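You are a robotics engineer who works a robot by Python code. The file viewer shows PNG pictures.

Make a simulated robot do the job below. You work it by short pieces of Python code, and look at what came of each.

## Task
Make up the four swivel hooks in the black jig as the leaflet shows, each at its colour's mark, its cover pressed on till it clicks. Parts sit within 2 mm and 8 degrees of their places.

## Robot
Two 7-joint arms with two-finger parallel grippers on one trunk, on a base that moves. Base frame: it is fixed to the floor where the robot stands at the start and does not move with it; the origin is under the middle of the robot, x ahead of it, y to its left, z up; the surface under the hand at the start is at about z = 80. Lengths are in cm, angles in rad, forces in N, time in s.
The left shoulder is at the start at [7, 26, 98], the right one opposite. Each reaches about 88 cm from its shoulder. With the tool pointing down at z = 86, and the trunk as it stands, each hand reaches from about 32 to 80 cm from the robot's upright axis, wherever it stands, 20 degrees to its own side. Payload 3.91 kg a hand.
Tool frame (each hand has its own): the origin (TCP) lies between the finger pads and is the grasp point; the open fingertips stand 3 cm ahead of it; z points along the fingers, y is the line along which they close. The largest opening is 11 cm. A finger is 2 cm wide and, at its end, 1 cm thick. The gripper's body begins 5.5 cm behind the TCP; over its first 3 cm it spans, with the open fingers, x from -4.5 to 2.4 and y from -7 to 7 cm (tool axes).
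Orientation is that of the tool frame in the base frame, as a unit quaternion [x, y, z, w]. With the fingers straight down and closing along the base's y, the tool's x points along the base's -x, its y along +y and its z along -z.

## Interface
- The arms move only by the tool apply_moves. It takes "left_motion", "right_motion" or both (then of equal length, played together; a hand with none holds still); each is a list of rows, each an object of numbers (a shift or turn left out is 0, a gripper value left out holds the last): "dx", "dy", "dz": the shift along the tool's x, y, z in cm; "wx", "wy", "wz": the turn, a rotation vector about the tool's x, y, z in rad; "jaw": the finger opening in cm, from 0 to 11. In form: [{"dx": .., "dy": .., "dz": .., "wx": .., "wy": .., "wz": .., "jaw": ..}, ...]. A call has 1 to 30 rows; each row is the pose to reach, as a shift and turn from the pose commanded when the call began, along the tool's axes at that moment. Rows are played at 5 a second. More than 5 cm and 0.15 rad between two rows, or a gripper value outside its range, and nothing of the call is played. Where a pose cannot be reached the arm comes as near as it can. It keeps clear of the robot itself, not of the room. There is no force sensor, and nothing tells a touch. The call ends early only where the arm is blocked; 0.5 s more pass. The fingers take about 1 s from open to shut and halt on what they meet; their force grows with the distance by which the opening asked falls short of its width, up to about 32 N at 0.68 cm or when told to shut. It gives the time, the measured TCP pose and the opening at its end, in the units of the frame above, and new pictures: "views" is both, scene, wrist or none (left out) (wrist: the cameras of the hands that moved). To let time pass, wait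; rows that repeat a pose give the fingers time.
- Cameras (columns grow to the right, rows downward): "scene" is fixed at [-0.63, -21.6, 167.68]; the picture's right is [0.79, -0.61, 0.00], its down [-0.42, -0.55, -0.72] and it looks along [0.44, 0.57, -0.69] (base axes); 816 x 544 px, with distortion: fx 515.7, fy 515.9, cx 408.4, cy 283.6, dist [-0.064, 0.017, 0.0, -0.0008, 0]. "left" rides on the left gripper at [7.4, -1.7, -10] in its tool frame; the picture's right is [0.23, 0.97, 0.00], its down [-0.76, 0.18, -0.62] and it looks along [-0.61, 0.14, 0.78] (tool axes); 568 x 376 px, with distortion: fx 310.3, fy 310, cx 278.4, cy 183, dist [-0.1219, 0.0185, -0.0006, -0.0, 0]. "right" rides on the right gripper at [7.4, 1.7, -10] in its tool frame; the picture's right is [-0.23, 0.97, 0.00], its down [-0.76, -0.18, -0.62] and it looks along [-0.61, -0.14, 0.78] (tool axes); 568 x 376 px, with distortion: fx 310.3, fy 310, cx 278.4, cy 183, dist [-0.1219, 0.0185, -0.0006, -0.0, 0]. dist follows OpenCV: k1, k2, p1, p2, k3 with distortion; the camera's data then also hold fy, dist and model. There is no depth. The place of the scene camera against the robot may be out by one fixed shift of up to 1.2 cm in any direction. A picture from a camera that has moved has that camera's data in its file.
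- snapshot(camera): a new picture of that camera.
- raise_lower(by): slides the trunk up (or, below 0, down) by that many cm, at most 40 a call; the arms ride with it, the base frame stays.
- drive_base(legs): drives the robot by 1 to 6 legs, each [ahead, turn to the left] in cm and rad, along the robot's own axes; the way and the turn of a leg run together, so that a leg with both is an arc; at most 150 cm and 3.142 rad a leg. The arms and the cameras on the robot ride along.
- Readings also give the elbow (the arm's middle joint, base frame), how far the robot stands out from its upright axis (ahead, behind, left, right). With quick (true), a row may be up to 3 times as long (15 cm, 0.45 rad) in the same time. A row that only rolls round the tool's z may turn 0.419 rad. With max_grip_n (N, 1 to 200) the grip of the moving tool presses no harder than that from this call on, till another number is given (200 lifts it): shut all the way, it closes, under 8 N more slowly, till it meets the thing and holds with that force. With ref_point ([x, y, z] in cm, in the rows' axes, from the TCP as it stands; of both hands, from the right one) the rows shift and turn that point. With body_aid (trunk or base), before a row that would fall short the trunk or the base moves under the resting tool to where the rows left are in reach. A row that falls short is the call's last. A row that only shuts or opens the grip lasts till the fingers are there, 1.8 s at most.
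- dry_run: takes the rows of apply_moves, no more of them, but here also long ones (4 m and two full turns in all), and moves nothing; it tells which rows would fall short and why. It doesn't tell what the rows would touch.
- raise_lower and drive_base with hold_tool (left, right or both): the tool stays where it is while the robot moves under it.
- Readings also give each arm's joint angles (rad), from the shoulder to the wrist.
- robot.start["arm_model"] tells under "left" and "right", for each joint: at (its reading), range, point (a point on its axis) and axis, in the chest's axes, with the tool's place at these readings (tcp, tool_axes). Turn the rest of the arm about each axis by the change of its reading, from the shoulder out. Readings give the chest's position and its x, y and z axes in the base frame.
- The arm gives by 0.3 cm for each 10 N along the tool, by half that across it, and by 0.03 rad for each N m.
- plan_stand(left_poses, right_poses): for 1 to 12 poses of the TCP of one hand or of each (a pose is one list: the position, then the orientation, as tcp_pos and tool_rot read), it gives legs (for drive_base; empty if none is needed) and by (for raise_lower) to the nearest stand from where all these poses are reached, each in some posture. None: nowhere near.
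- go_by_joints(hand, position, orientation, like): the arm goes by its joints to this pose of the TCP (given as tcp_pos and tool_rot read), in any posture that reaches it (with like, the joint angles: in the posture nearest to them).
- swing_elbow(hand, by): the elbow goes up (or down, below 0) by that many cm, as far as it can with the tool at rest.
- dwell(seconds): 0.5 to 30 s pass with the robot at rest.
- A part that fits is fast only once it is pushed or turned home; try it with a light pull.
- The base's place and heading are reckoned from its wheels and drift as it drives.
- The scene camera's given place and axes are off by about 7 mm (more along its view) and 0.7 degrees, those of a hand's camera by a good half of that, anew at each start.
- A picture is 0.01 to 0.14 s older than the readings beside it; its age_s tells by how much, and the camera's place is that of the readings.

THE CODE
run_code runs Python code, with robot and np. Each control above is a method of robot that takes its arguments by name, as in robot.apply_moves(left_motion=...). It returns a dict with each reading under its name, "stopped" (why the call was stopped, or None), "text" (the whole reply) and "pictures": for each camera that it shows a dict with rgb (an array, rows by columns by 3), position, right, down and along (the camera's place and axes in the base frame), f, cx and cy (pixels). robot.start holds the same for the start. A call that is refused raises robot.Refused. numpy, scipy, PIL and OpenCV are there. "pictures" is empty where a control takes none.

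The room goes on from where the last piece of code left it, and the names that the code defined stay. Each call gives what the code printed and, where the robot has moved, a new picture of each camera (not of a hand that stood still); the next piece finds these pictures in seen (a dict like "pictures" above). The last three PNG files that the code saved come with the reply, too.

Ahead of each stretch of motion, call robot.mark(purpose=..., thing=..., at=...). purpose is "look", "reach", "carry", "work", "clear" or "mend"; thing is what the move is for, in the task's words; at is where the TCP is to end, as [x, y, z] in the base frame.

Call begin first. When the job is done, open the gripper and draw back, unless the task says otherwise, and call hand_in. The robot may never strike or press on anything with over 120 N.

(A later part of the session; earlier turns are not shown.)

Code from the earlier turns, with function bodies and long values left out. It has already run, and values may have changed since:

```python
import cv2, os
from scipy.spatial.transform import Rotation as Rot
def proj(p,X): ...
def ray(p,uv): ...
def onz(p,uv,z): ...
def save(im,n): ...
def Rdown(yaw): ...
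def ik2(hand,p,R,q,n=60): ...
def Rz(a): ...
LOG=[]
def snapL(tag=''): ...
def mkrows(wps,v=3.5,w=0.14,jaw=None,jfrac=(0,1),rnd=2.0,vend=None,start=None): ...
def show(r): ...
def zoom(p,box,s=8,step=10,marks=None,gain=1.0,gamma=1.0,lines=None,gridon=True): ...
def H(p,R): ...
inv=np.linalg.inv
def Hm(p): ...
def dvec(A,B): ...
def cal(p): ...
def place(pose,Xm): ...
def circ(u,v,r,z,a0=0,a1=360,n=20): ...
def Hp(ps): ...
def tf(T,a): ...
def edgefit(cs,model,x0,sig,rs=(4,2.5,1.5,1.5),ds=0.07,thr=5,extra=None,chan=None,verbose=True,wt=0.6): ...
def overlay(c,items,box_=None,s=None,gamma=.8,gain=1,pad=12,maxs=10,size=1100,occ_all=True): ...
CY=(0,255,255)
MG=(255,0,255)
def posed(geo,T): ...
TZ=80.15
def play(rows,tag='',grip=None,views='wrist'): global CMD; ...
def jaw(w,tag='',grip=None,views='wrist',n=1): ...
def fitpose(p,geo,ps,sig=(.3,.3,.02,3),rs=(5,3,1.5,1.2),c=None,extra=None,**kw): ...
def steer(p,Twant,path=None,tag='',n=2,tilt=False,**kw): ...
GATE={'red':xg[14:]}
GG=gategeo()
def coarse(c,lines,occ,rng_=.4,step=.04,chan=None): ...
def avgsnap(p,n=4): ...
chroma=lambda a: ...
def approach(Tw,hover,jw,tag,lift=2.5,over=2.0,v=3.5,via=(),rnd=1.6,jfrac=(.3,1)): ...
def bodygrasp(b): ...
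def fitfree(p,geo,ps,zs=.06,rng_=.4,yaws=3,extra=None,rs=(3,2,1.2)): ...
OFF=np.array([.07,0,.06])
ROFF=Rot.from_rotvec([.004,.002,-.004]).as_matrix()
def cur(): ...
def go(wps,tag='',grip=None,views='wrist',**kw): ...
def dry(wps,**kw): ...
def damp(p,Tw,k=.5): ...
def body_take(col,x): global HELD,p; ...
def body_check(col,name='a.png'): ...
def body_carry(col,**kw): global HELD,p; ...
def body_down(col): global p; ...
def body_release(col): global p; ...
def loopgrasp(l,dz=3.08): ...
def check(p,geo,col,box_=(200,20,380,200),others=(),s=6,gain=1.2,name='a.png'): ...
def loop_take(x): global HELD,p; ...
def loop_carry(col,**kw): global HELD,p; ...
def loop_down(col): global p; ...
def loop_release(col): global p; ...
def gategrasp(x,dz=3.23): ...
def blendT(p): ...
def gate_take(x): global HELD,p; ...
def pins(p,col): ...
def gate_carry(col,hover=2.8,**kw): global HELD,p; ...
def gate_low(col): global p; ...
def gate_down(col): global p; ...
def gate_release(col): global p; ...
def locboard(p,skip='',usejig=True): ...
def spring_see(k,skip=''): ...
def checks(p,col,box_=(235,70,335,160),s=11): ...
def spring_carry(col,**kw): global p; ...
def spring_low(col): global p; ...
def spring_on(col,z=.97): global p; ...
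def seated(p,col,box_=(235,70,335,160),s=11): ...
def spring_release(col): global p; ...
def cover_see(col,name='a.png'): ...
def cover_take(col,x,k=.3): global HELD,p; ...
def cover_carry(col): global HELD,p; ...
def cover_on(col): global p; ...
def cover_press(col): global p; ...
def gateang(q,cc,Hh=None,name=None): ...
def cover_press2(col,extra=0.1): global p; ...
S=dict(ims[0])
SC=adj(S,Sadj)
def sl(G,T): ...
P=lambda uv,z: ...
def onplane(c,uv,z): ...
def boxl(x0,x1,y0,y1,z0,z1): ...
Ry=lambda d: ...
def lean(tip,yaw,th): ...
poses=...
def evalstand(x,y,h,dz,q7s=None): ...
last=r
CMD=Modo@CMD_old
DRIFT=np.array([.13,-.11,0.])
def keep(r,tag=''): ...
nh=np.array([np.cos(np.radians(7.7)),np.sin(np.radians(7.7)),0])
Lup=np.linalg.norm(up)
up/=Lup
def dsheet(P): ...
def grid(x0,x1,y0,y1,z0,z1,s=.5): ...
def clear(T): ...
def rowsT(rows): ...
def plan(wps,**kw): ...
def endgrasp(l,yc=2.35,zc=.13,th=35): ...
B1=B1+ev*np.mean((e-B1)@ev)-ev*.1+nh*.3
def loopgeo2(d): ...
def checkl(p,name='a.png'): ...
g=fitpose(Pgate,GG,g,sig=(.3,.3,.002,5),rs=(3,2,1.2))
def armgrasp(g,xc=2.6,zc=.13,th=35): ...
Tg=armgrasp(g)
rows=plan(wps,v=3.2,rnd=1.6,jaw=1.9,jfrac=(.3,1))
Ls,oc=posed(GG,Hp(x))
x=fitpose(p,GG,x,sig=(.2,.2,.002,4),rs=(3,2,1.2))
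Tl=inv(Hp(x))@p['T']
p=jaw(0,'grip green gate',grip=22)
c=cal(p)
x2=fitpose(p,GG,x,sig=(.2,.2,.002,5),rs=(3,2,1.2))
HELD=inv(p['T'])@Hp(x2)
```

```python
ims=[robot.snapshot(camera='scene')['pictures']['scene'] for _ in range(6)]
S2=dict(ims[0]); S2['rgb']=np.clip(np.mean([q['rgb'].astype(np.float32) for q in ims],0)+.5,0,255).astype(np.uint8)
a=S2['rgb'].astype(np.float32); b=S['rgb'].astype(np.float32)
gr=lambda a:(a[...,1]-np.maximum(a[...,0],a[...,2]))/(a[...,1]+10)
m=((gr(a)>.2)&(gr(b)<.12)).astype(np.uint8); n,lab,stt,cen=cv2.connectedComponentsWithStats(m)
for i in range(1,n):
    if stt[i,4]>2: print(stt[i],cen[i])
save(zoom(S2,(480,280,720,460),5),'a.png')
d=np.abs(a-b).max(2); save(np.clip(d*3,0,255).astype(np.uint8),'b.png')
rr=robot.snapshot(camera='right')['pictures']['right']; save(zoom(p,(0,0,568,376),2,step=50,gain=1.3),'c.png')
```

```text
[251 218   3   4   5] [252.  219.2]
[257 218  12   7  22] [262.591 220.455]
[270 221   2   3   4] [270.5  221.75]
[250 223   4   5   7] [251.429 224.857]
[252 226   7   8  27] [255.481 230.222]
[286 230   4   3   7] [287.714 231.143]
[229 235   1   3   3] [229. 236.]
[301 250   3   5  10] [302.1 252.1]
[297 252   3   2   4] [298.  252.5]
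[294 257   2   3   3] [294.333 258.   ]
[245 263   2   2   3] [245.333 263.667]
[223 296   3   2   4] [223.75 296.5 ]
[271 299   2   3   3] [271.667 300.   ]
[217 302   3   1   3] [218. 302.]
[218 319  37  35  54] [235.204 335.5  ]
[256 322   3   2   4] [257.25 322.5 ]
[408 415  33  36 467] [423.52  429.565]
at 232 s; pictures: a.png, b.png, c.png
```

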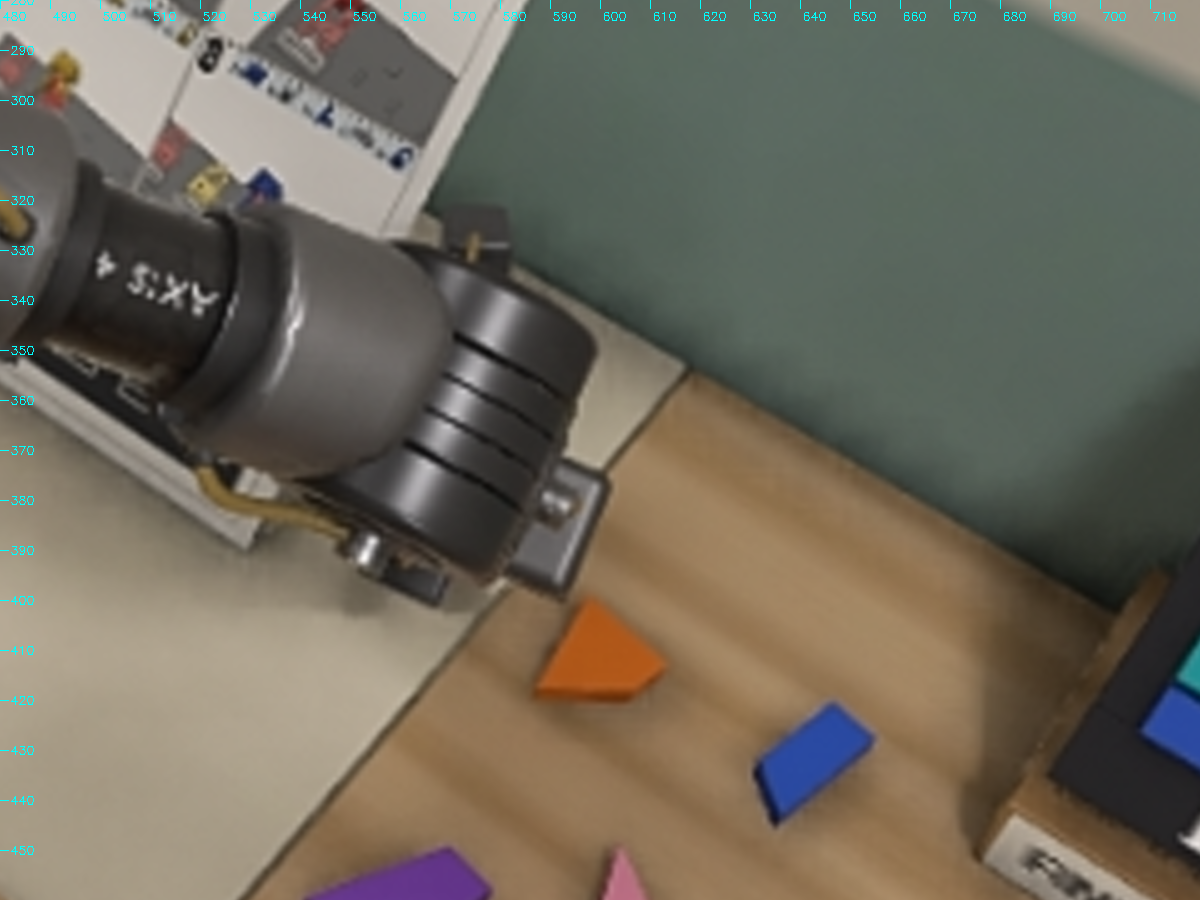

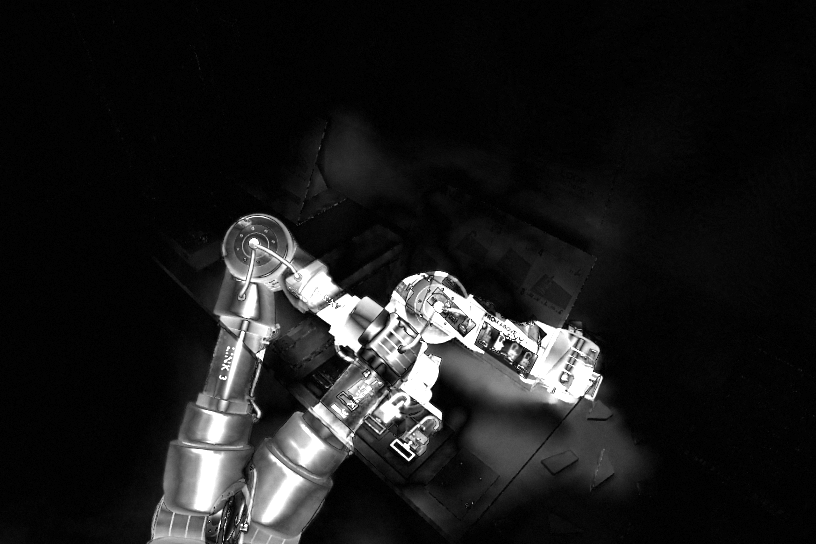

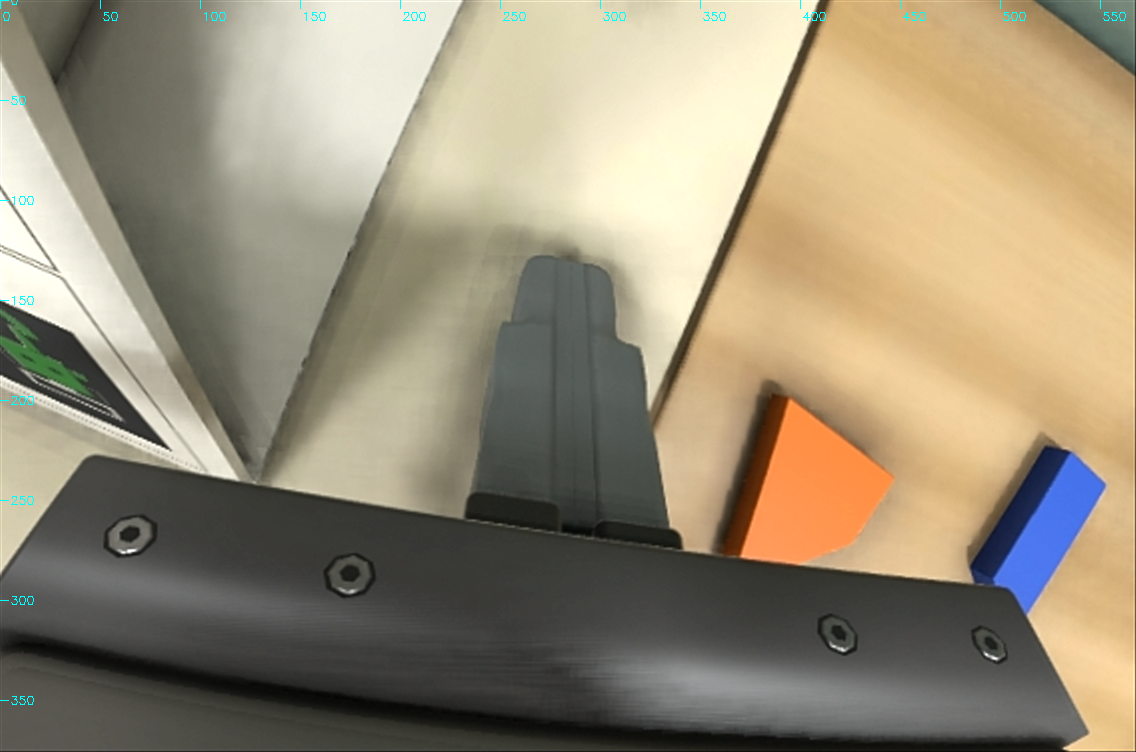

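```python
p0_,R0_=cur(); R1=Rdown(-152)@Ry(56)
wps=[(p0_+[-.5,-.7,2.5],R0_),(np.array([64.5,7.3,89.5]),R1)]
rows=plan(wps,v=2.6,rnd=1.3,jaw=2.6,jfrac=(.4,1))
```

```text
5 rows; least clearance {'housing': 3.2, 'upper': 5.9, 'cam': 3.4, 'wrist': 8.1, 'fing': 2.7} end {'housing': 6.9, 'upper': 9.9, 'cam': 9.9, 'wrist': 12.7, 'fing': 4.6}
every row is in reach
at 232 s; pictures: scene
```

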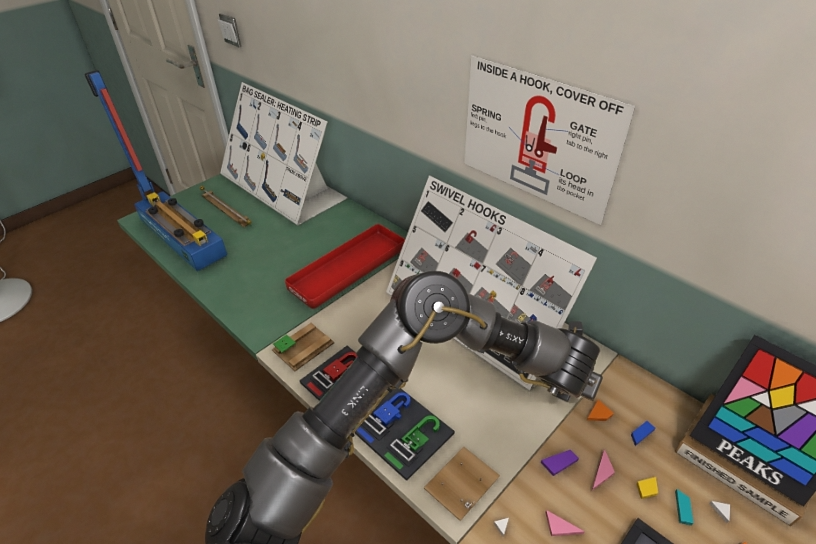

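```python
robot.mark(purpose='mend',thing='green gate',at=[64.5,7.3,89.5])
p=play(rows,'look for gate'); avgsnap(p,3); blendT(p)
save(zoom(p,(0,0,568,376),2,step=50,gain=1.1),'c.png')
```

```text
t 233.0 stopped None tcp [64.43, 7.42, 89.56] yaw -151.46 z [0.731, 0.3883, -0.5612] jaw 2.62 q [-0.866, 2.515, 0.398, 1.461, -1.204, -0.314, 0.291] chest z 97.93
   #141 meas-cmd [ 0.13   0.01   0.12  -0.001  0.002 -0.001]
at 233 s; pictures: scene, left, c.png
```

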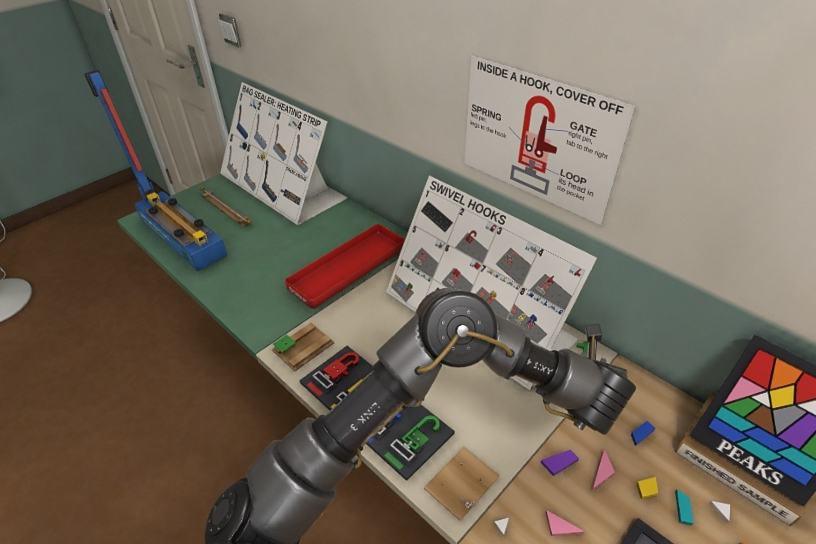

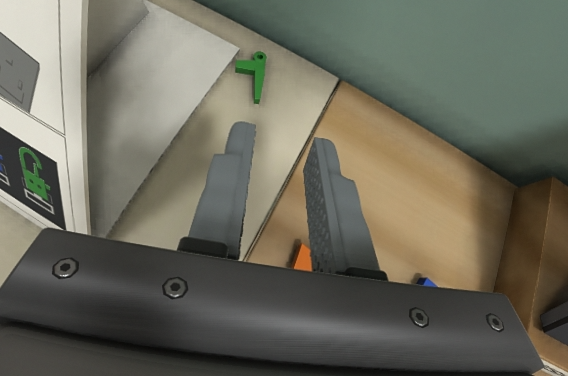

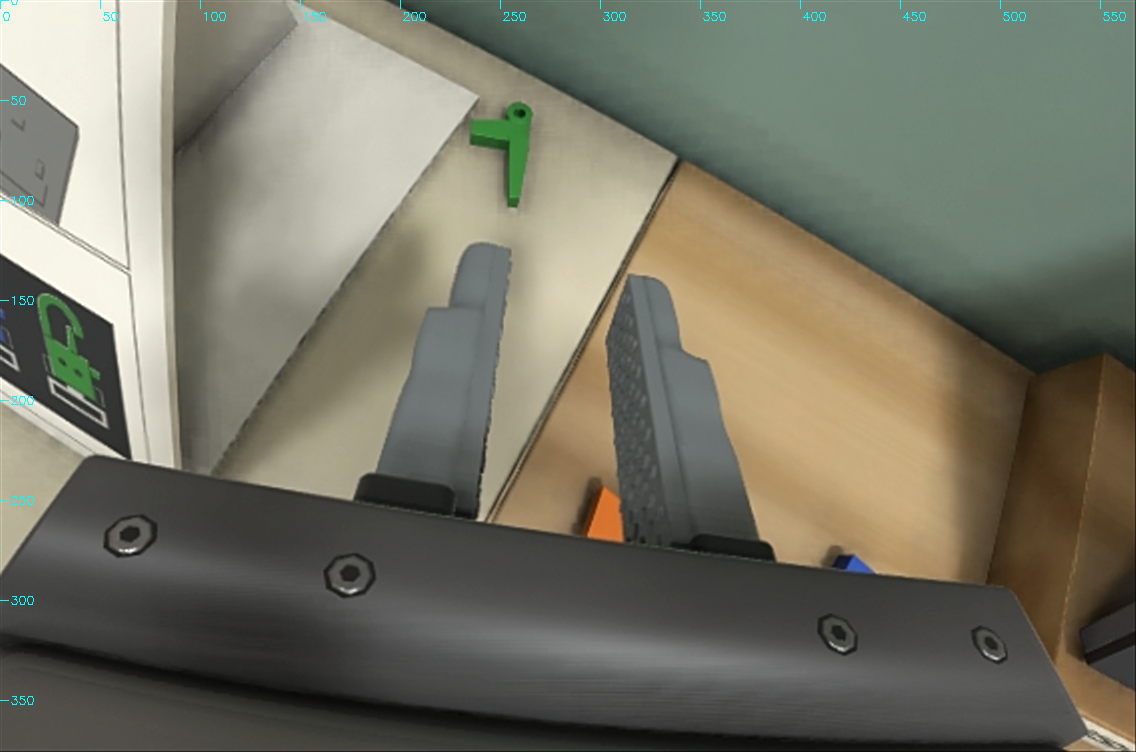

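```python
c=cal(p); ring=onz(c,np.array([[260,56.5]]),TZ+.72)[0]; tip=onz(c,np.array([[256.5,99.5]]),TZ+.7)[0]; print(ring,tip)
g=np.array([ring[0],ring[1],TZ,np.degrees(np.arctan2(*(tip-ring)[1::-1]))]); g=fitpose(p,GG,g,sig=(.3,.3,.002,5),rs=(3,2,1.2)); GATE['green']=g
print('tab end',place(g,[1.03,-1.907,0]))
print('table back edge',onz(c,np.array([[192,0],[265,39.5],[339,78.5],[516,187.]]),TZ))
print('base sheet',onz(c,np.array([[239.5,48.5],[160,157],[106,236],[152,2.]]),TZ+.1))
save(overlay(c,[(*posed(GG,Hp(g)),MG),([np.array([B1,B1+nh*19]),np.array([B1,B1+up*Lup])],[],CY)],box_=(190,10,350,130),s=8,gain=1.1),'a.png')
T128=LOG[128]['T']
ring_=lambda r,z:circ(0,0,r,z,n=32)
shape=boxl(-2.15,2.15,-5.85,5.85,-5.5,-7.2)+boxl(-2.3,2.3,-5.3,5.3,-7.2,-10.3)+boxl(-4.5,-2.3,-1.5,1.5,-6.2,-10)+[ring_(3.2,-10.5),ring_(3.2,-13.5)]+boxl(6.3,9.3,-3.2,-.2,-10,-13)
save(zoom(SC,(360,335,460,460),8,lines=[proj(SC,tf(T128,l)) for l in shape],gamma=.6),'b.png')
save(overlay(c,[([np.array([B1,B1+nh*19]),np.array([B1,B1+up*Lup])],[],CY)],box_=(0,0,260,260),s=4,gain=1.0),'c.png')
```

```text
[75.366 15.04  80.87 ] [71.999 12.82  80.85 ]
fit [  75.384   15.067   80.15  -145.838] sd [0.007 0.01  0.002 0.213] n [237] rms 0.18
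tab end [[73.46  16.067 80.15 ]]
table back edge [[ 76.649  23.466  80.15 ]
 [ 77.639  16.101  80.15 ]
 [ 78.929   9.024  80.15 ]
 [ 81.932 -10.173  80.15 ]]
base sheet [[75.274 17.018 80.25 ]
 [64.131 15.304 80.25 ]
 [57.867 14.342 80.25 ]
 [74.05  25.671 80.25 ]]
at 233 s; pictures: a.png, b.png, c.png
```

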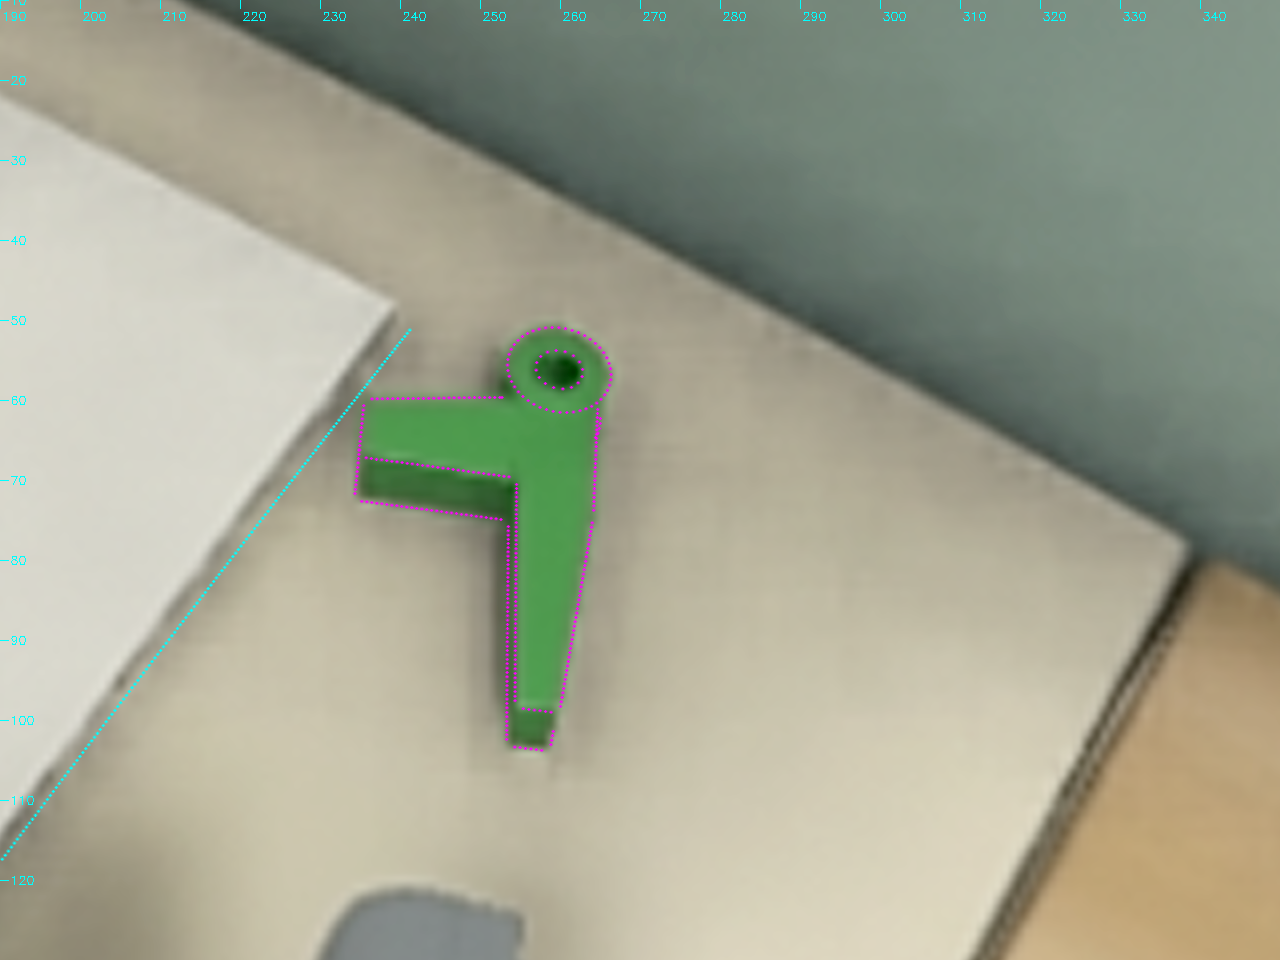

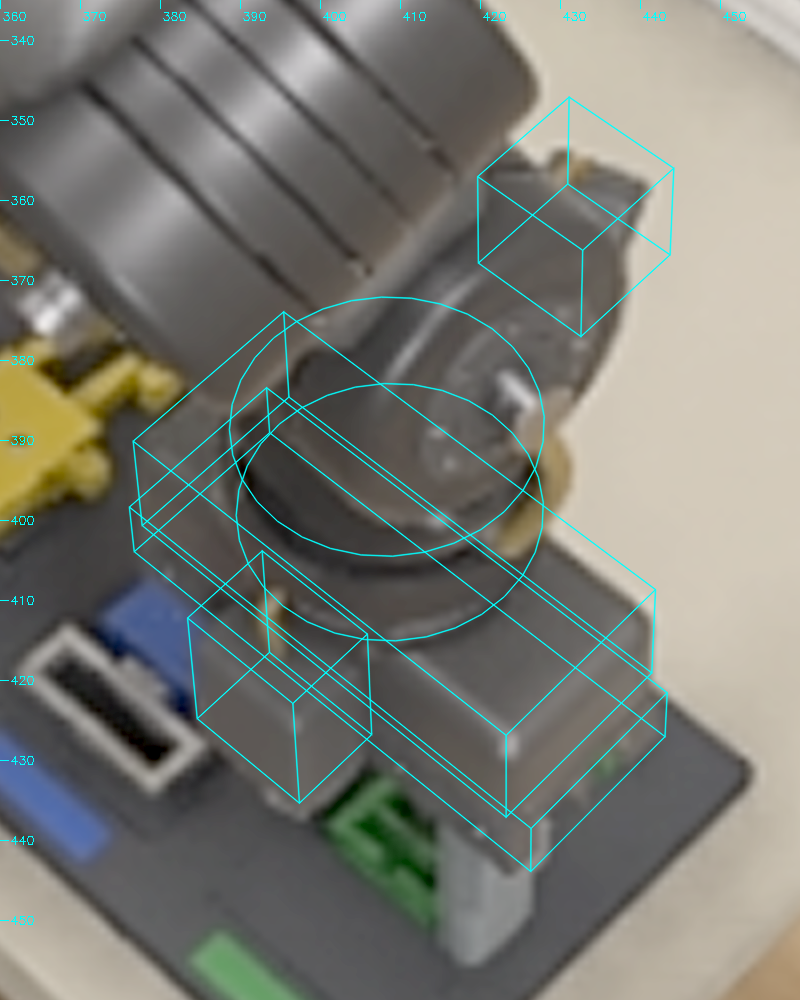

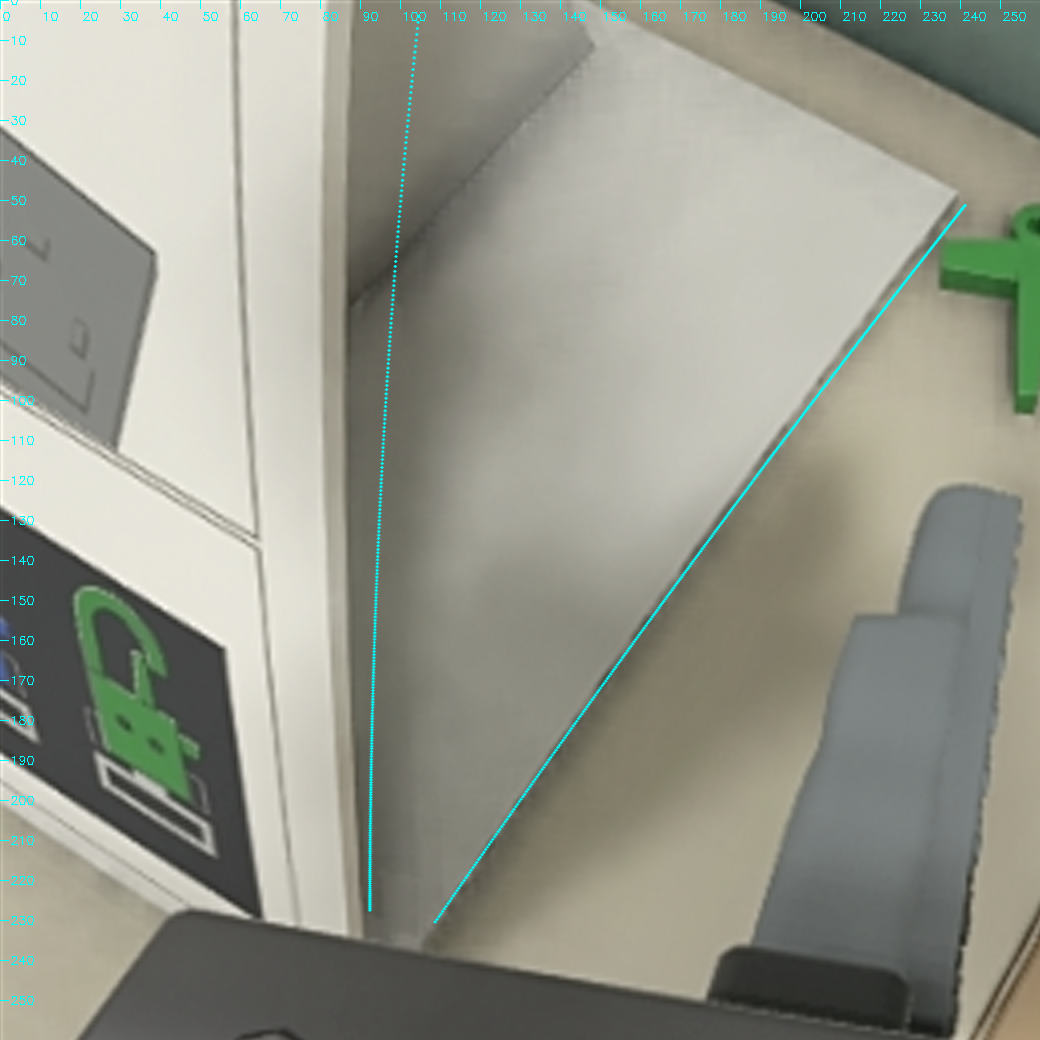

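```python
nh=np.array([np.cos(np.radians(8.8)),np.sin(np.radians(8.8)),0]); ev=np.array([-nh[1],nh[0],0])
E0=np.array([64.13,15.30,TZ])
def onside(c,uv):
    d=ray(c,np.array(uv,float)); t=((E0-c['position'])@ev)/(d@ev); return c['position']+d*t[:,None]
c=cal(p); F=onside(c,[[80.7,0],[82,117],[84.3,230]]); Bk=onside(c,[[87,0],[87,117],[90,232]]); print(F,Bk)
M=(F+Bk)/2; u=M[0]-M[2]; u/=np.linalg.norm(u); print('slope',np.degrees(np.arcsin(u[2])),'foot',M[2]-u*(M[2,2]-TZ)/u[2])
B1=M[2]-u*(M[2,2]-TZ)/u[2]; up=u; Lup=30.3
cy=grid(-4.5,4.5,-4.5,4.5,-23.5,-14.5); cy=cy[np.hypot(cy[:,0],cy[:,1])<4.6]
fl=grid(-3.3,3.3,-3.3,3.3,-14.5,-10.3); fl=fl[np.hypot(fl[:,0],fl[:,1])<3.4]
PARTS=dict(housing=grid(-2.2,2.2,-5.9,5.9,-7.3,-5.5),upper=grid(-2.4,2.4,-5.4,5.4,-10.4,-7.2),cam=grid(5.8,9.6,-3.5,.1,-13.2,-9.3),wrist=np.vstack([cy,fl]),fing=grid(-1,1,-3.4,3.4,-5.5,3))
W0=np.array([77.64,16.1,0])
def wallc(T): return min(float(((W0-tf(T,v))@nh).min()) for v in PARTS.values())
def widegrasp(g,xc=1.25,zc=.2,th=45,dy=0,yc=-.75):
    R=Rdown(g[3]+dy)@Ry(th); corner=place(g,[xc,yc,zc])[0]
    return H(corner-R@np.array([-1.0,0,2.95]),R)
bx,by,bh=last['robot x, y, heading']; q0=np.array(last['left_joint angles'])
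def reach(T,d=0,ph=0,dz=0):
    Tc=H([bx+.13+d*np.cos(bh+ph/2),by-.11+d*np.sin(bh+ph/2),97.95+dz],Rz(np.degrees(bh+ph))); Tl=inv(Tc)@T
    q,e,m,el=ik2('left',Tl[:3,3],Tl[:3,:3],q0); return '%.1f/%.2f'%(e,m)
for th in (35,42,50,57):
    for dy in (0,7,14):
        T=widegrasp(g,th=th,dy=dy); print(th,dy,clear(T),'wall %.1f'%wallc(T),[reach(T,*a) for a in((0,0,0),(0,-.08,0),(4,0,0),(3,-.06,0),(7,0,0))])
```

```text
[[63.837 15.255 93.973]
 [61.711 14.925 90.072]
 [57.781 14.317 83.668]] [[64.034 15.285 93.815]
 [61.865 14.949 89.819]
 [57.78  14.317 82.851]]
slope 59.643422572571446 foot [55.981 14.038 80.15 ]
35 0 {'housing': 3.9, 'upper': 1.5, 'cam': 2.5, 'wrist': 1.4, 'fing': 6.8} wall 0.9 ['0.6/0.01', '0.0/0.10', '0.0/0.14', '0.0/0.19', '0.0/0.23']
35 7 {'housing': 3.7, 'upper': 2.2, 'cam': 2.5, 'wrist': 2.4, 'fing': 6.9} wall 0.6 ['4.7/0.01', '0.0/0.03', '0.0/0.08', '0.0/0.12', '0.0/0.17']
35 14 {'housing': 4.0, 'upper': 2.7, 'cam': 2.7, 'wrist': 3.4, 'fing': 7.1} wall 0.4 ['8.5/0.01', '2.0/0.01', '0.0/0.01', '0.0/0.05', '0.0/0.11']
42 0 {'housing': 3.7, 'upper': 1.5, 'cam': 1.6, 'wrist': 2.4, 'fing': 6.6} wall 1.0 ['0.0/0.02', '0.0/0.13', '0.0/0.16', '0.0/0.21', '0.0/0.24']
42 7 {'housing': 3.6, 'upper': 2.1, 'cam': 1.9, 'wrist': 3.5, 'fing': 6.8} wall 0.7 ['3.4/0.01', '0.0/0.05', '0.0/0.09', '0.0/0.14', '0.0/0.18']
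42 14 {'housing': 4.0, 'upper': 2.6, 'cam': 2.0, 'wrist': 4.7, 'fing': 7.1} wall 0.5 ['8.7/0.01', '2.4/0.01', '0.0/0.02', '0.0/0.06', '0.0/0.12']
50 0 {'housing': 3.6, 'upper': 1.4, 'cam': 1.1, 'wrist': 3.3, 'fing': 6.5} wall 1.2 ['0.0/0.02', '0.0/0.13', '0.0/0.15', '0.0/0.20', '0.0/0.24']
50 7 {'housing': 3.7, 'upper': 2.0, 'cam': 1.8, 'wrist': 4.5, 'fing': 6.7} wall 0.9 ['3.8/0.01', '0.0/0.04', '0.0/0.08', '0.0/0.12', '0.0/0.17']
50 14 {'housing': 3.8, 'upper': 3.1, 'cam': 2.5, 'wrist': 5.6, 'fing': 6.9} wall 0.7 ['8.7/0.01', '3.3/0.01', '0.5/0.01', '0.0/0.04', '0.0/0.10']
57 0 {'housing': 3.6, 'upper': 1.3, 'cam': 1.5, 'wrist': 3.7, 'fing': 6.4} wall 1.4 ['0.1/0.01', '0.0/0.11', '0.0/0.13', '0.0/0.17', '0.0/0.21']
57 7 {'housing': 3.5, 'upper': 2.4, 'cam': 2.3, 'wrist': 5.0, 'fing': 6.6} wall 1.1 ['4.7/0.01', '0.0/0.02', '0.0/0.05', '0.0/0.09', '0.0/0.14']
57 14 {'housing': 3.7, 'upper': 3.6, 'cam': 3.0, 'wrist': 6.2, 'fing': 7.0} wall 0.8 ['9.5/0.01', '4.6/0.01', '2.1/0.01', '0.2/0.01', '0.0/0.06']
at 233 s; pictures: none, as the robot has not moved
```

```python
Rx=lambda d:Rot.from_rotvec([np.radians(d),0,0]).as_matrix()
def widegrasp(g,xc=1.2,zc=.27,th=42,dy=0,yc=-.74,roll=2.5):
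    Rg=Rz(g[3]); R=Rg@Rx(-roll)@Rg.T@Rdown(g[3]+dy)@Ry(th); corner=place(g,[xc,yc,zc])[0]
    return H(corner-R@np.array([-1.0,0,2.95]),R)
Tg=widegrasp(g); print(Tg[:3,3],clear(Tg),wallc(Tg))
print('corners in gate',tf(inv(Hp(g))@Tg,np.array([[-1,-2.5,2.95],[-1,-1.5,2.95],[-1,1.5,2.95],[-1,2.5,2.95]])))
Th=Tg.copy(); Th[:3,3]+=[-.9,-1.0,1.3]; print(clear(Th))
wps=[(Th[:3,3]+[-2.8,-2.6,1.5],Th[:3,:3]),(Th[:3,3],Th[:3,:3])]
rows=plan(wps,v=2.2,rnd=1.3,jaw=3.0,jfrac=(.2,1))
rows2=plan(wps+[(Tg[:3,3]+[0,0,.7],Tg[:3,:3]),(Tg[:3,3],Tg[:3,:3])],v=2.2,rnd=1.3)
print([reach(Tg,*a) for a in((0,0,0),(0,-.06,0),(2.5,0,0),(2,-.04,0))],[reach(Th,*a) for a in((0,0,0),(0,-.06,0),(2.5,0,0),(2,-.04,0))])
q0=np.array([0.28,2.27,-.24,2.4,-1.1,.5,.1])
for k in('E','F','G','Hc'): print(k,[reach(poses[k],*a) for a in((0,0,0),(0,-.06,0),(2.5,0,0),(2,-.04,0),(2,-.04,6),(0,-.06,6))])
q0=np.array(last['left_joint angles'])
```

```text
[73.027 14.211 83.279] {'housing': 3.7, 'upper': 1.8, 'cam': 2.2, 'wrist': 2.9, 'fing': 6.7} 0.9366664796796788
corners in gate [[ 1.2   -3.238  0.379]
 [ 1.2   -2.239  0.335]
 [ 1.2    0.759  0.205]
 [ 1.2    1.758  0.161]]
{'housing': 2.3, 'upper': 1.2, 'cam': 1.7, 'wrist': 3.6, 'fing': 5.5}
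6 rows; least clearance {'housing': 1.4, 'upper': 1.2, 'cam': 1.7, 'wrist': 3.6, 'fing': 4.2} end {'housing': 2.3, 'upper': 1.2, 'cam': 1.7, 'wrist': 3.6, 'fing': 5.5}
every row is in reach
7 rows; least clearance {'housing': 1.4, 'upper': 1.4, 'cam': 1.9, 'wrist': 2.9, 'fing': 4.2} end {'housing': 3.7, 'upper': 1.8, 'cam': 2.2, 'wrist': 2.9, 'fing': 6.7}
every row is in reach
['1.3/0.01', '0.0/0.07', '0.0/0.08', '0.0/0.11'] ['0.0/0.03', '0.0/0.11', '0.0/0.11', '0.0/0.15']
E ['0.0/0.13', '0.0/0.09', '0.0/0.05', '0.0/0.03', '0.0/0.02', '0.0/0.07']
F ['0.0/0.11', '0.0/0.09', '0.0/0.06', '0.0/0.06', '0.0/0.03', '0.0/0.07']
G ['0.0/0.05', '0.3/0.01', '0.0/0.03', '0.5/0.01', '0.0/0.08', '0.0/0.08']
Hc ['0.0/0.12', '0.0/0.10', '0.0/0.07', '0.0/0.06', '0.0/0.04', '0.0/0.08']
at 233 s; pictures: scene
```

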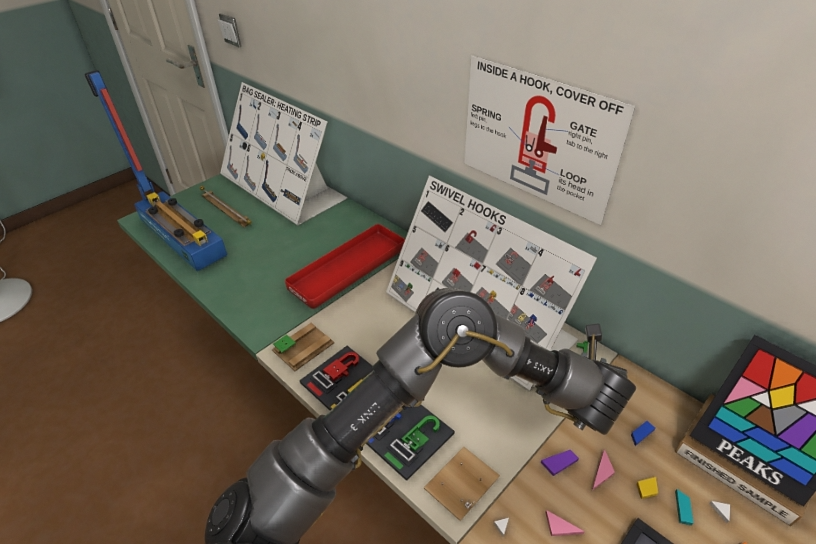

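```python
for off in ([0,-.5,0],[0,-1,0],[0,-2,0],[.5,0,0],[1,0,0],[0,0,-1]):
    print(off,end=' '); w2=wps+[(Tg[:3,3]+[0,0,.7],Tg[:3,:3]),(Tg[:3,3]+off,Tg[:3,:3])]
    w2=[(np.array(a)-OFF,ROFF.T@b) for a,b in w2]; rr=mkrows(w2,start=(CMD[:3,3],CMD[:3,:3]),v=2.2,rnd=1.3); print(robot.dry_run(left_motion=rr)['text'][:170])
```

```text
[0, -0.5, 0] every row is in reach
[0, -1, 0] every row is in reach
[0, -2, 0] left hand would fall short: row 8 (row 8: joint 1, 2 at its end (1 is at the shoulder); short by 0.8 cm and 0.0 rad; another posture of the arm reaches the last pose; wit
[0.5, 0, 0] every row is in reach
[1, 0, 0] left hand would fall short: row 8 (row 8: joint 1, 2 at its end (1 is at the shoulder); short by 0.7 cm and 0.0 rad; another posture of the arm reaches the last pose; wit
[0, 0, -1] every row is in reach
at 233 s; pictures: scene
```

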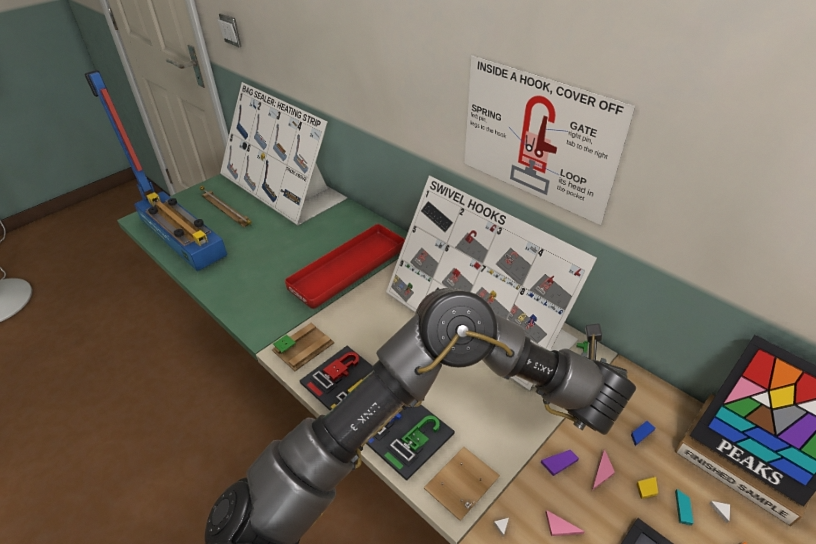

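```python
robot.mark(purpose='mend',thing='green gate',at=Tg[:3,3].tolist())
Pold=p
r=robot.drive_base(legs=[[0.,-.055]],hold_tool='left'); show(r); print(r['robot x, y, heading'],r['stopped'])
last=r; p=snapL('after turn'); p['cmd']=CMD.copy(); avgsnap(p,3); print('meas-cmd',dvec(Hm(p),CMD)); blendT(p)
g2=g.copy(); c=cal(p); Ls,oc=posed(GG,Hp(g2)); g2[:2]+=coarse(c,Ls,oc,rng_=1.0); g2=fitpose(p,GG,g2,sig=(.3,.3,.002,5),rs=(3,2,1.2)); print(g,g2)
save(overlay(c,[(*posed(GG,Hp(g2)),MG),([np.array([B1,B1+nh*19.5]),np.array([B1,B1+up*Lup])],[],CY)],box_=(0,0,350,260),s=3),'a.png')
```

```text
t 234.5 stopped None tcp [64.52, 7.25, 89.58] yaw -151.37 z [0.7316, 0.3866, -0.5615] jaw 2.62 q [-0.808, 2.442, 0.349, 1.513, -1.225, -0.342, 0.3] chest z 97.94
[-22.81, -0.74, -0.765] None
meas-cmd [ 0.22  -0.16   0.14  -0.003  0.002 -0.002]
fit [  75.419   14.951   80.15  -146.261] sd [0.007 0.011 0.002 0.226] n [238] rms 0.23
[  75.384   15.067   80.15  -145.838] [  75.419   14.951   80.15  -146.261]
at 235 s; pictures: scene, right, a.png
```

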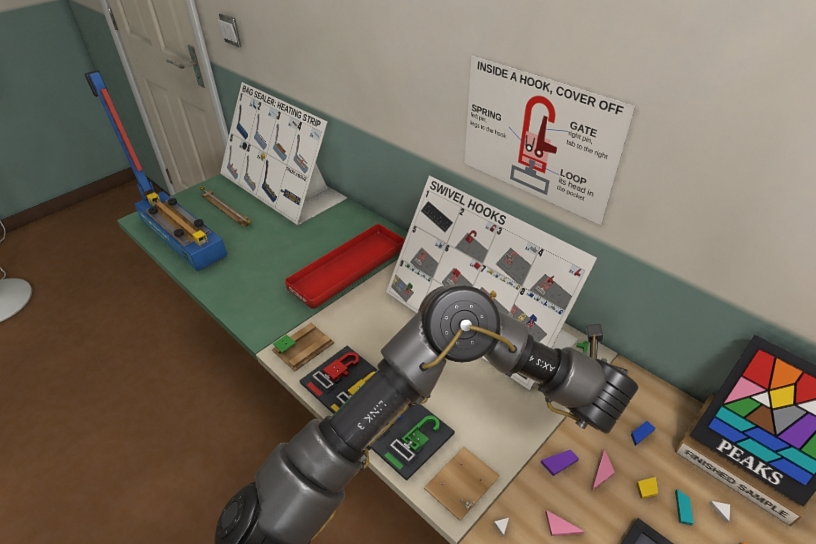

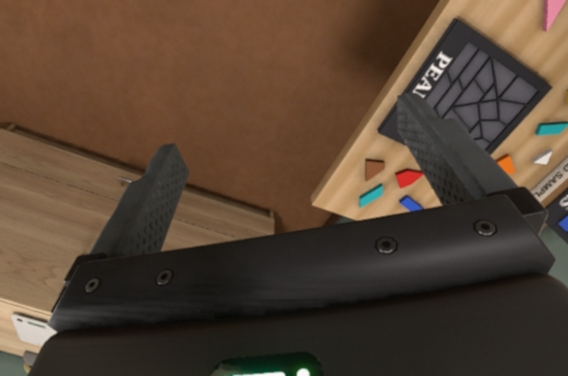

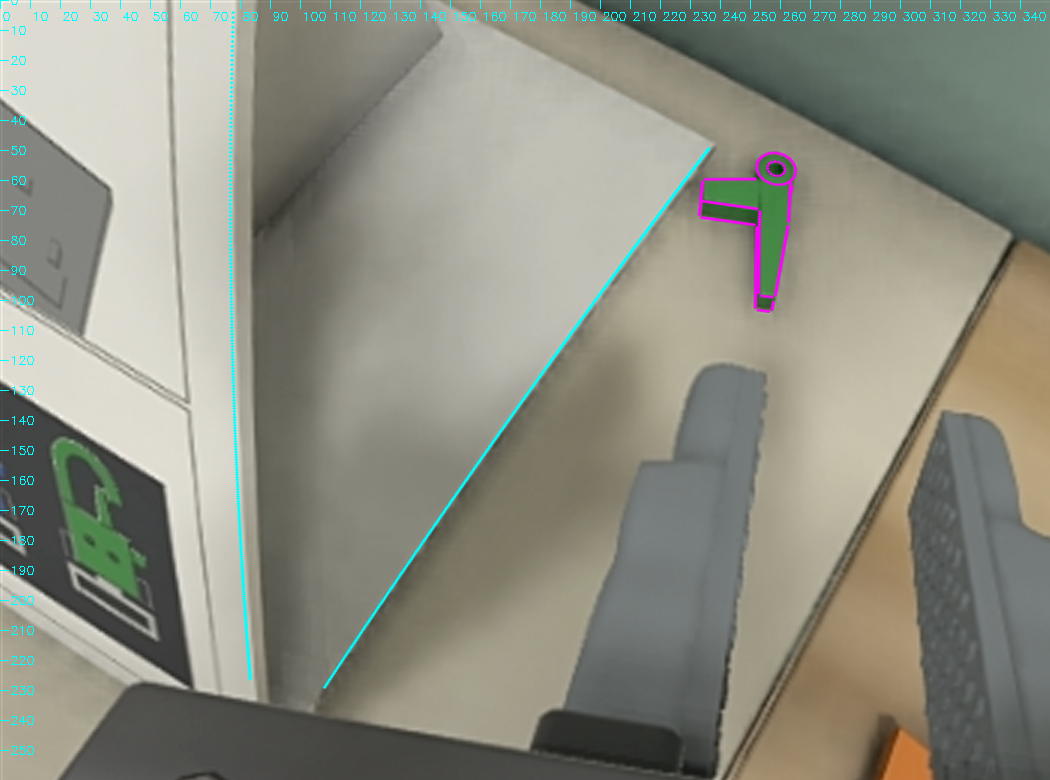

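```python
DRIFT=DRIFT+[-.04,.1,0]; g=np.array([75.384,15.067,TZ,-146.0]); B1=B1-ev*.15
Tg=widegrasp(g)
def fine(wps,**kw):
    w2=[(np.array(a)-OFF,ROFF.T@b) for a,b in wps]; rr=mkrows(w2,start=(CMD[:3,3],CMD[:3,:3]),v=.5,w=.03,rnd=.1); cl=[clear(T) for T in rowsT(rr)]
    return {k:min(c_[k] for c_ in cl) for k in cl[0]}
for off,mid in (([-.3,-1.0,1.25],[-2.0,-3.6,1.0]),([-.2,-.7,1.2],[-1.2,-3.6,.8]),([0,-.6,1.1],[-1.2,-3.6,.6])):
    Th=Tg.copy(); Th[:3,3]+=off; wps=[(Th[:3,3]+mid,Th[:3,:3]),(Th[:3,3],Th[:3,:3])]
    print(off,clear(Th),round(wallc(Th),2),fine(wps+[(Tg[:3,3]+[0,0,.7],Tg[:3,:3]),(Tg[:3,3],Tg[:3,:3])]))
Th=Tg.copy(); Th[:3,3]+=[-.2,-.7,1.2]; wps=[(Th[:3,3]+[-1.2,-3.6,.8],Th[:3,:3]),(Th[:3,3],Th[:3,:3])]
rows=plan(wps,v=2.0,rnd=1.0,jaw=3.0,jfrac=(.1,1))
```

```text
[-0.3, -1.0, 1.25] {'housing': 2.8, 'upper': 1.5, 'cam': 1.9, 'wrist': 3.7, 'fing': 5.9} 1.39 {'housing': 2.6, 'upper': 1.4, 'cam': 1.8, 'wrist': 2.7, 'fing': 4.5}
[-0.2, -0.7, 1.2] {'housing': 2.8, 'upper': 1.5, 'cam': 1.9, 'wrist': 3.5, 'fing': 6.0} 1.25 {'housing': 2.6, 'upper': 1.4, 'cam': 1.8, 'wrist': 2.7, 'fing': 4.5}
[0, -0.6, 1.1] {'housing': 3.1, 'upper': 1.6, 'cam': 2.0, 'wrist': 3.5, 'fing': 6.2} 1.03 {'housing': 2.6, 'upper': 1.4, 'cam': 1.8, 'wrist': 2.7, 'fing': 4.5}
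8 rows; least clearance {'housing': 2.7, 'upper': 1.5, 'cam': 1.9, 'wrist': 3.5, 'fing': 4.6} end {'housing': 2.8, 'upper': 1.5, 'cam': 1.9, 'wrist': 3.5, 'fing': 6.0}
every row is in reach
at 235 s; pictures: scene
```

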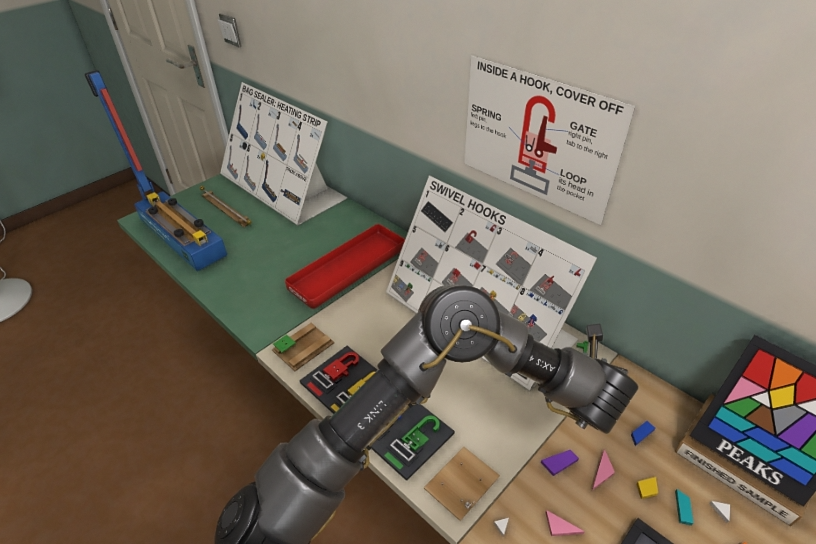

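```python
p=play(rows,'over green gate again'); avgsnap(p,3); blendT(p)
c=cal(p); x=g.copy(); Ls,oc=posed(GG,Hp(x)); x[:2]+=coarse(c,Ls,oc,rng_=.4)
xf=fitpose(p,GG,x,sig=(.2,.2,.3,4),rs=(3,2,1.2)); x=fitpose(p,GG,x,sig=(.2,.2,.002,4),rs=(3,2,1.2))
Tl=inv(Hp(x))@p['T']; print('corners in gate',tf(Tl,np.array([[-1,-p['jaw']/2,2.95],[-1,p['jaw']/2,2.95]])),clear(p['T']))
save(overlay(cal(p),[(*posed(GG,Hp(x)),MG)],pad=50),'a.png')
```

```text
t 236.5 stopped None tcp [72.72, 13.59, 84.54] yaw -147.93 z [0.5348, 0.3975, -0.7456] jaw 2.99 q [-1.084, 2.429, 0.321, 0.848, -1.033, 0.127, -0.082] chest z 97.94
   #143 meas-cmd [ 0.055  0.062  0.121 -0.002  0.004 -0.002]
fit [  75.477   15.184   80.106 -146.135] sd [0.013 0.01  0.059 0.288] n [171] rms 0.14
fit [  75.468   15.185   80.15  -146.113] sd [0.008 0.01  0.002 0.287] n [170] rms 0.15
corners in gate [[ 1.89  -1.761  1.551]
 [ 1.879  1.226  1.432]] {'housing': 2.8, 'upper': 1.4, 'cam': 1.8, 'wrist': 3.4, 'fing': 5.9}
at 237 s; pictures: scene, left, a.png
```

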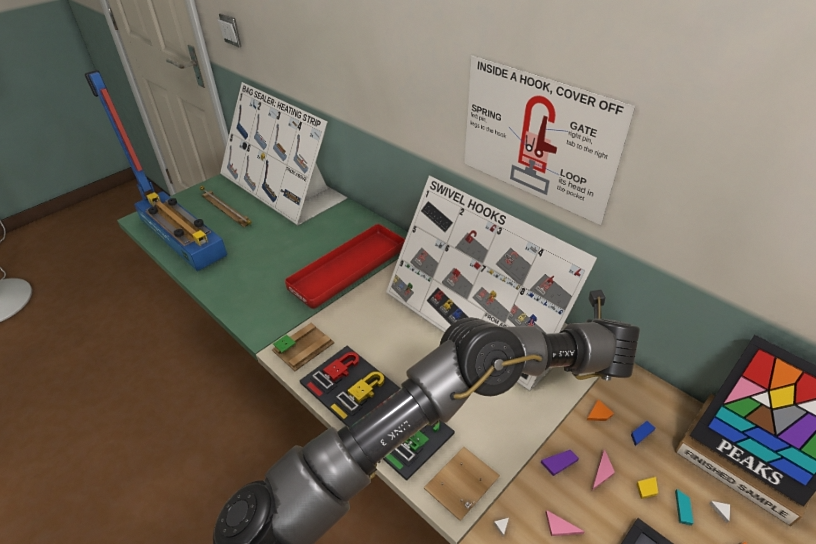

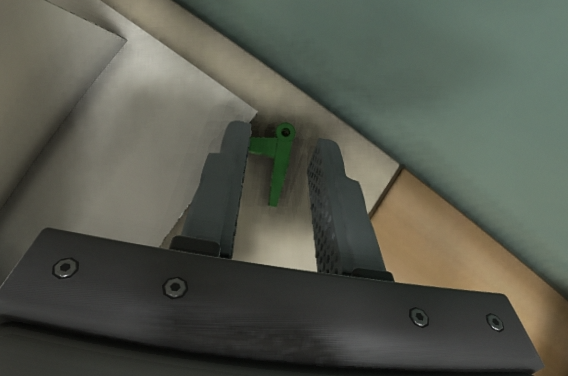

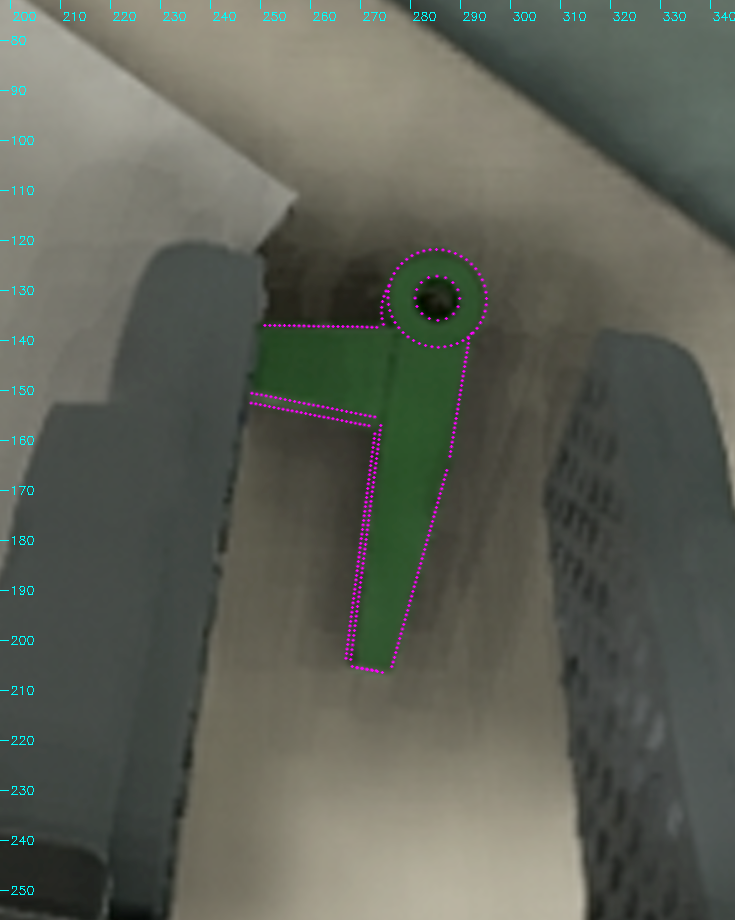

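```python
g=x.copy()
p=steer(p,damp(p,widegrasp(g,xc=1.17,zc=.26),.3),path=[(.6,.1),(1,.4),(1,.75),(1,1)],tag='at green gate again'); avgsnap(p,3); blendT(p)
xf=fitpose(p,GG,x,sig=(.2,.2,.3,4),rs=(3,2,1.2)); x=fitpose(p,GG,x,sig=(.2,.2,.002,4),rs=(3,2,1.2))
Tl=inv(Hp(x))@p['T']; print('corners in gate',tf(Tl,np.array([[-1,-p['jaw']/2,2.95],[-1,p['jaw']/2,2.95]])),clear(p['T']))
save(overlay(cal(p),[(*posed(GG,Hp(x)),MG)],pad=40,gain=1.4),'a.png')
```

```text
t 237.8 stopped None tcp [73.07, 14.25, 83.29] yaw -147.98 z [0.5356, 0.3995, -0.744] jaw 2.99 q [-1.112, 2.417, 0.318, 0.831, -1.005, 0.127, -0.082] chest z 97.94
   #144 meas-cmd [ 0.085 -0.077  0.106  0.     0.002  0.002]
fit [  75.438   15.075   80.012 -146.264] sd [0.016 0.014 0.074 0.385] n [167] rms 0.16
fit [  75.411   15.076   80.15  -146.359] sd [0.009 0.015 0.002 0.388] n [167] rms 0.17
corners in gate [[ 1.126 -2.171  0.314]
 [ 1.102  0.816  0.192]] {'housing': 3.8, 'upper': 1.8, 'cam': 2.2, 'wrist': 2.7, 'fing': 6.8}
at 238 s; pictures: scene, left, a.png
```

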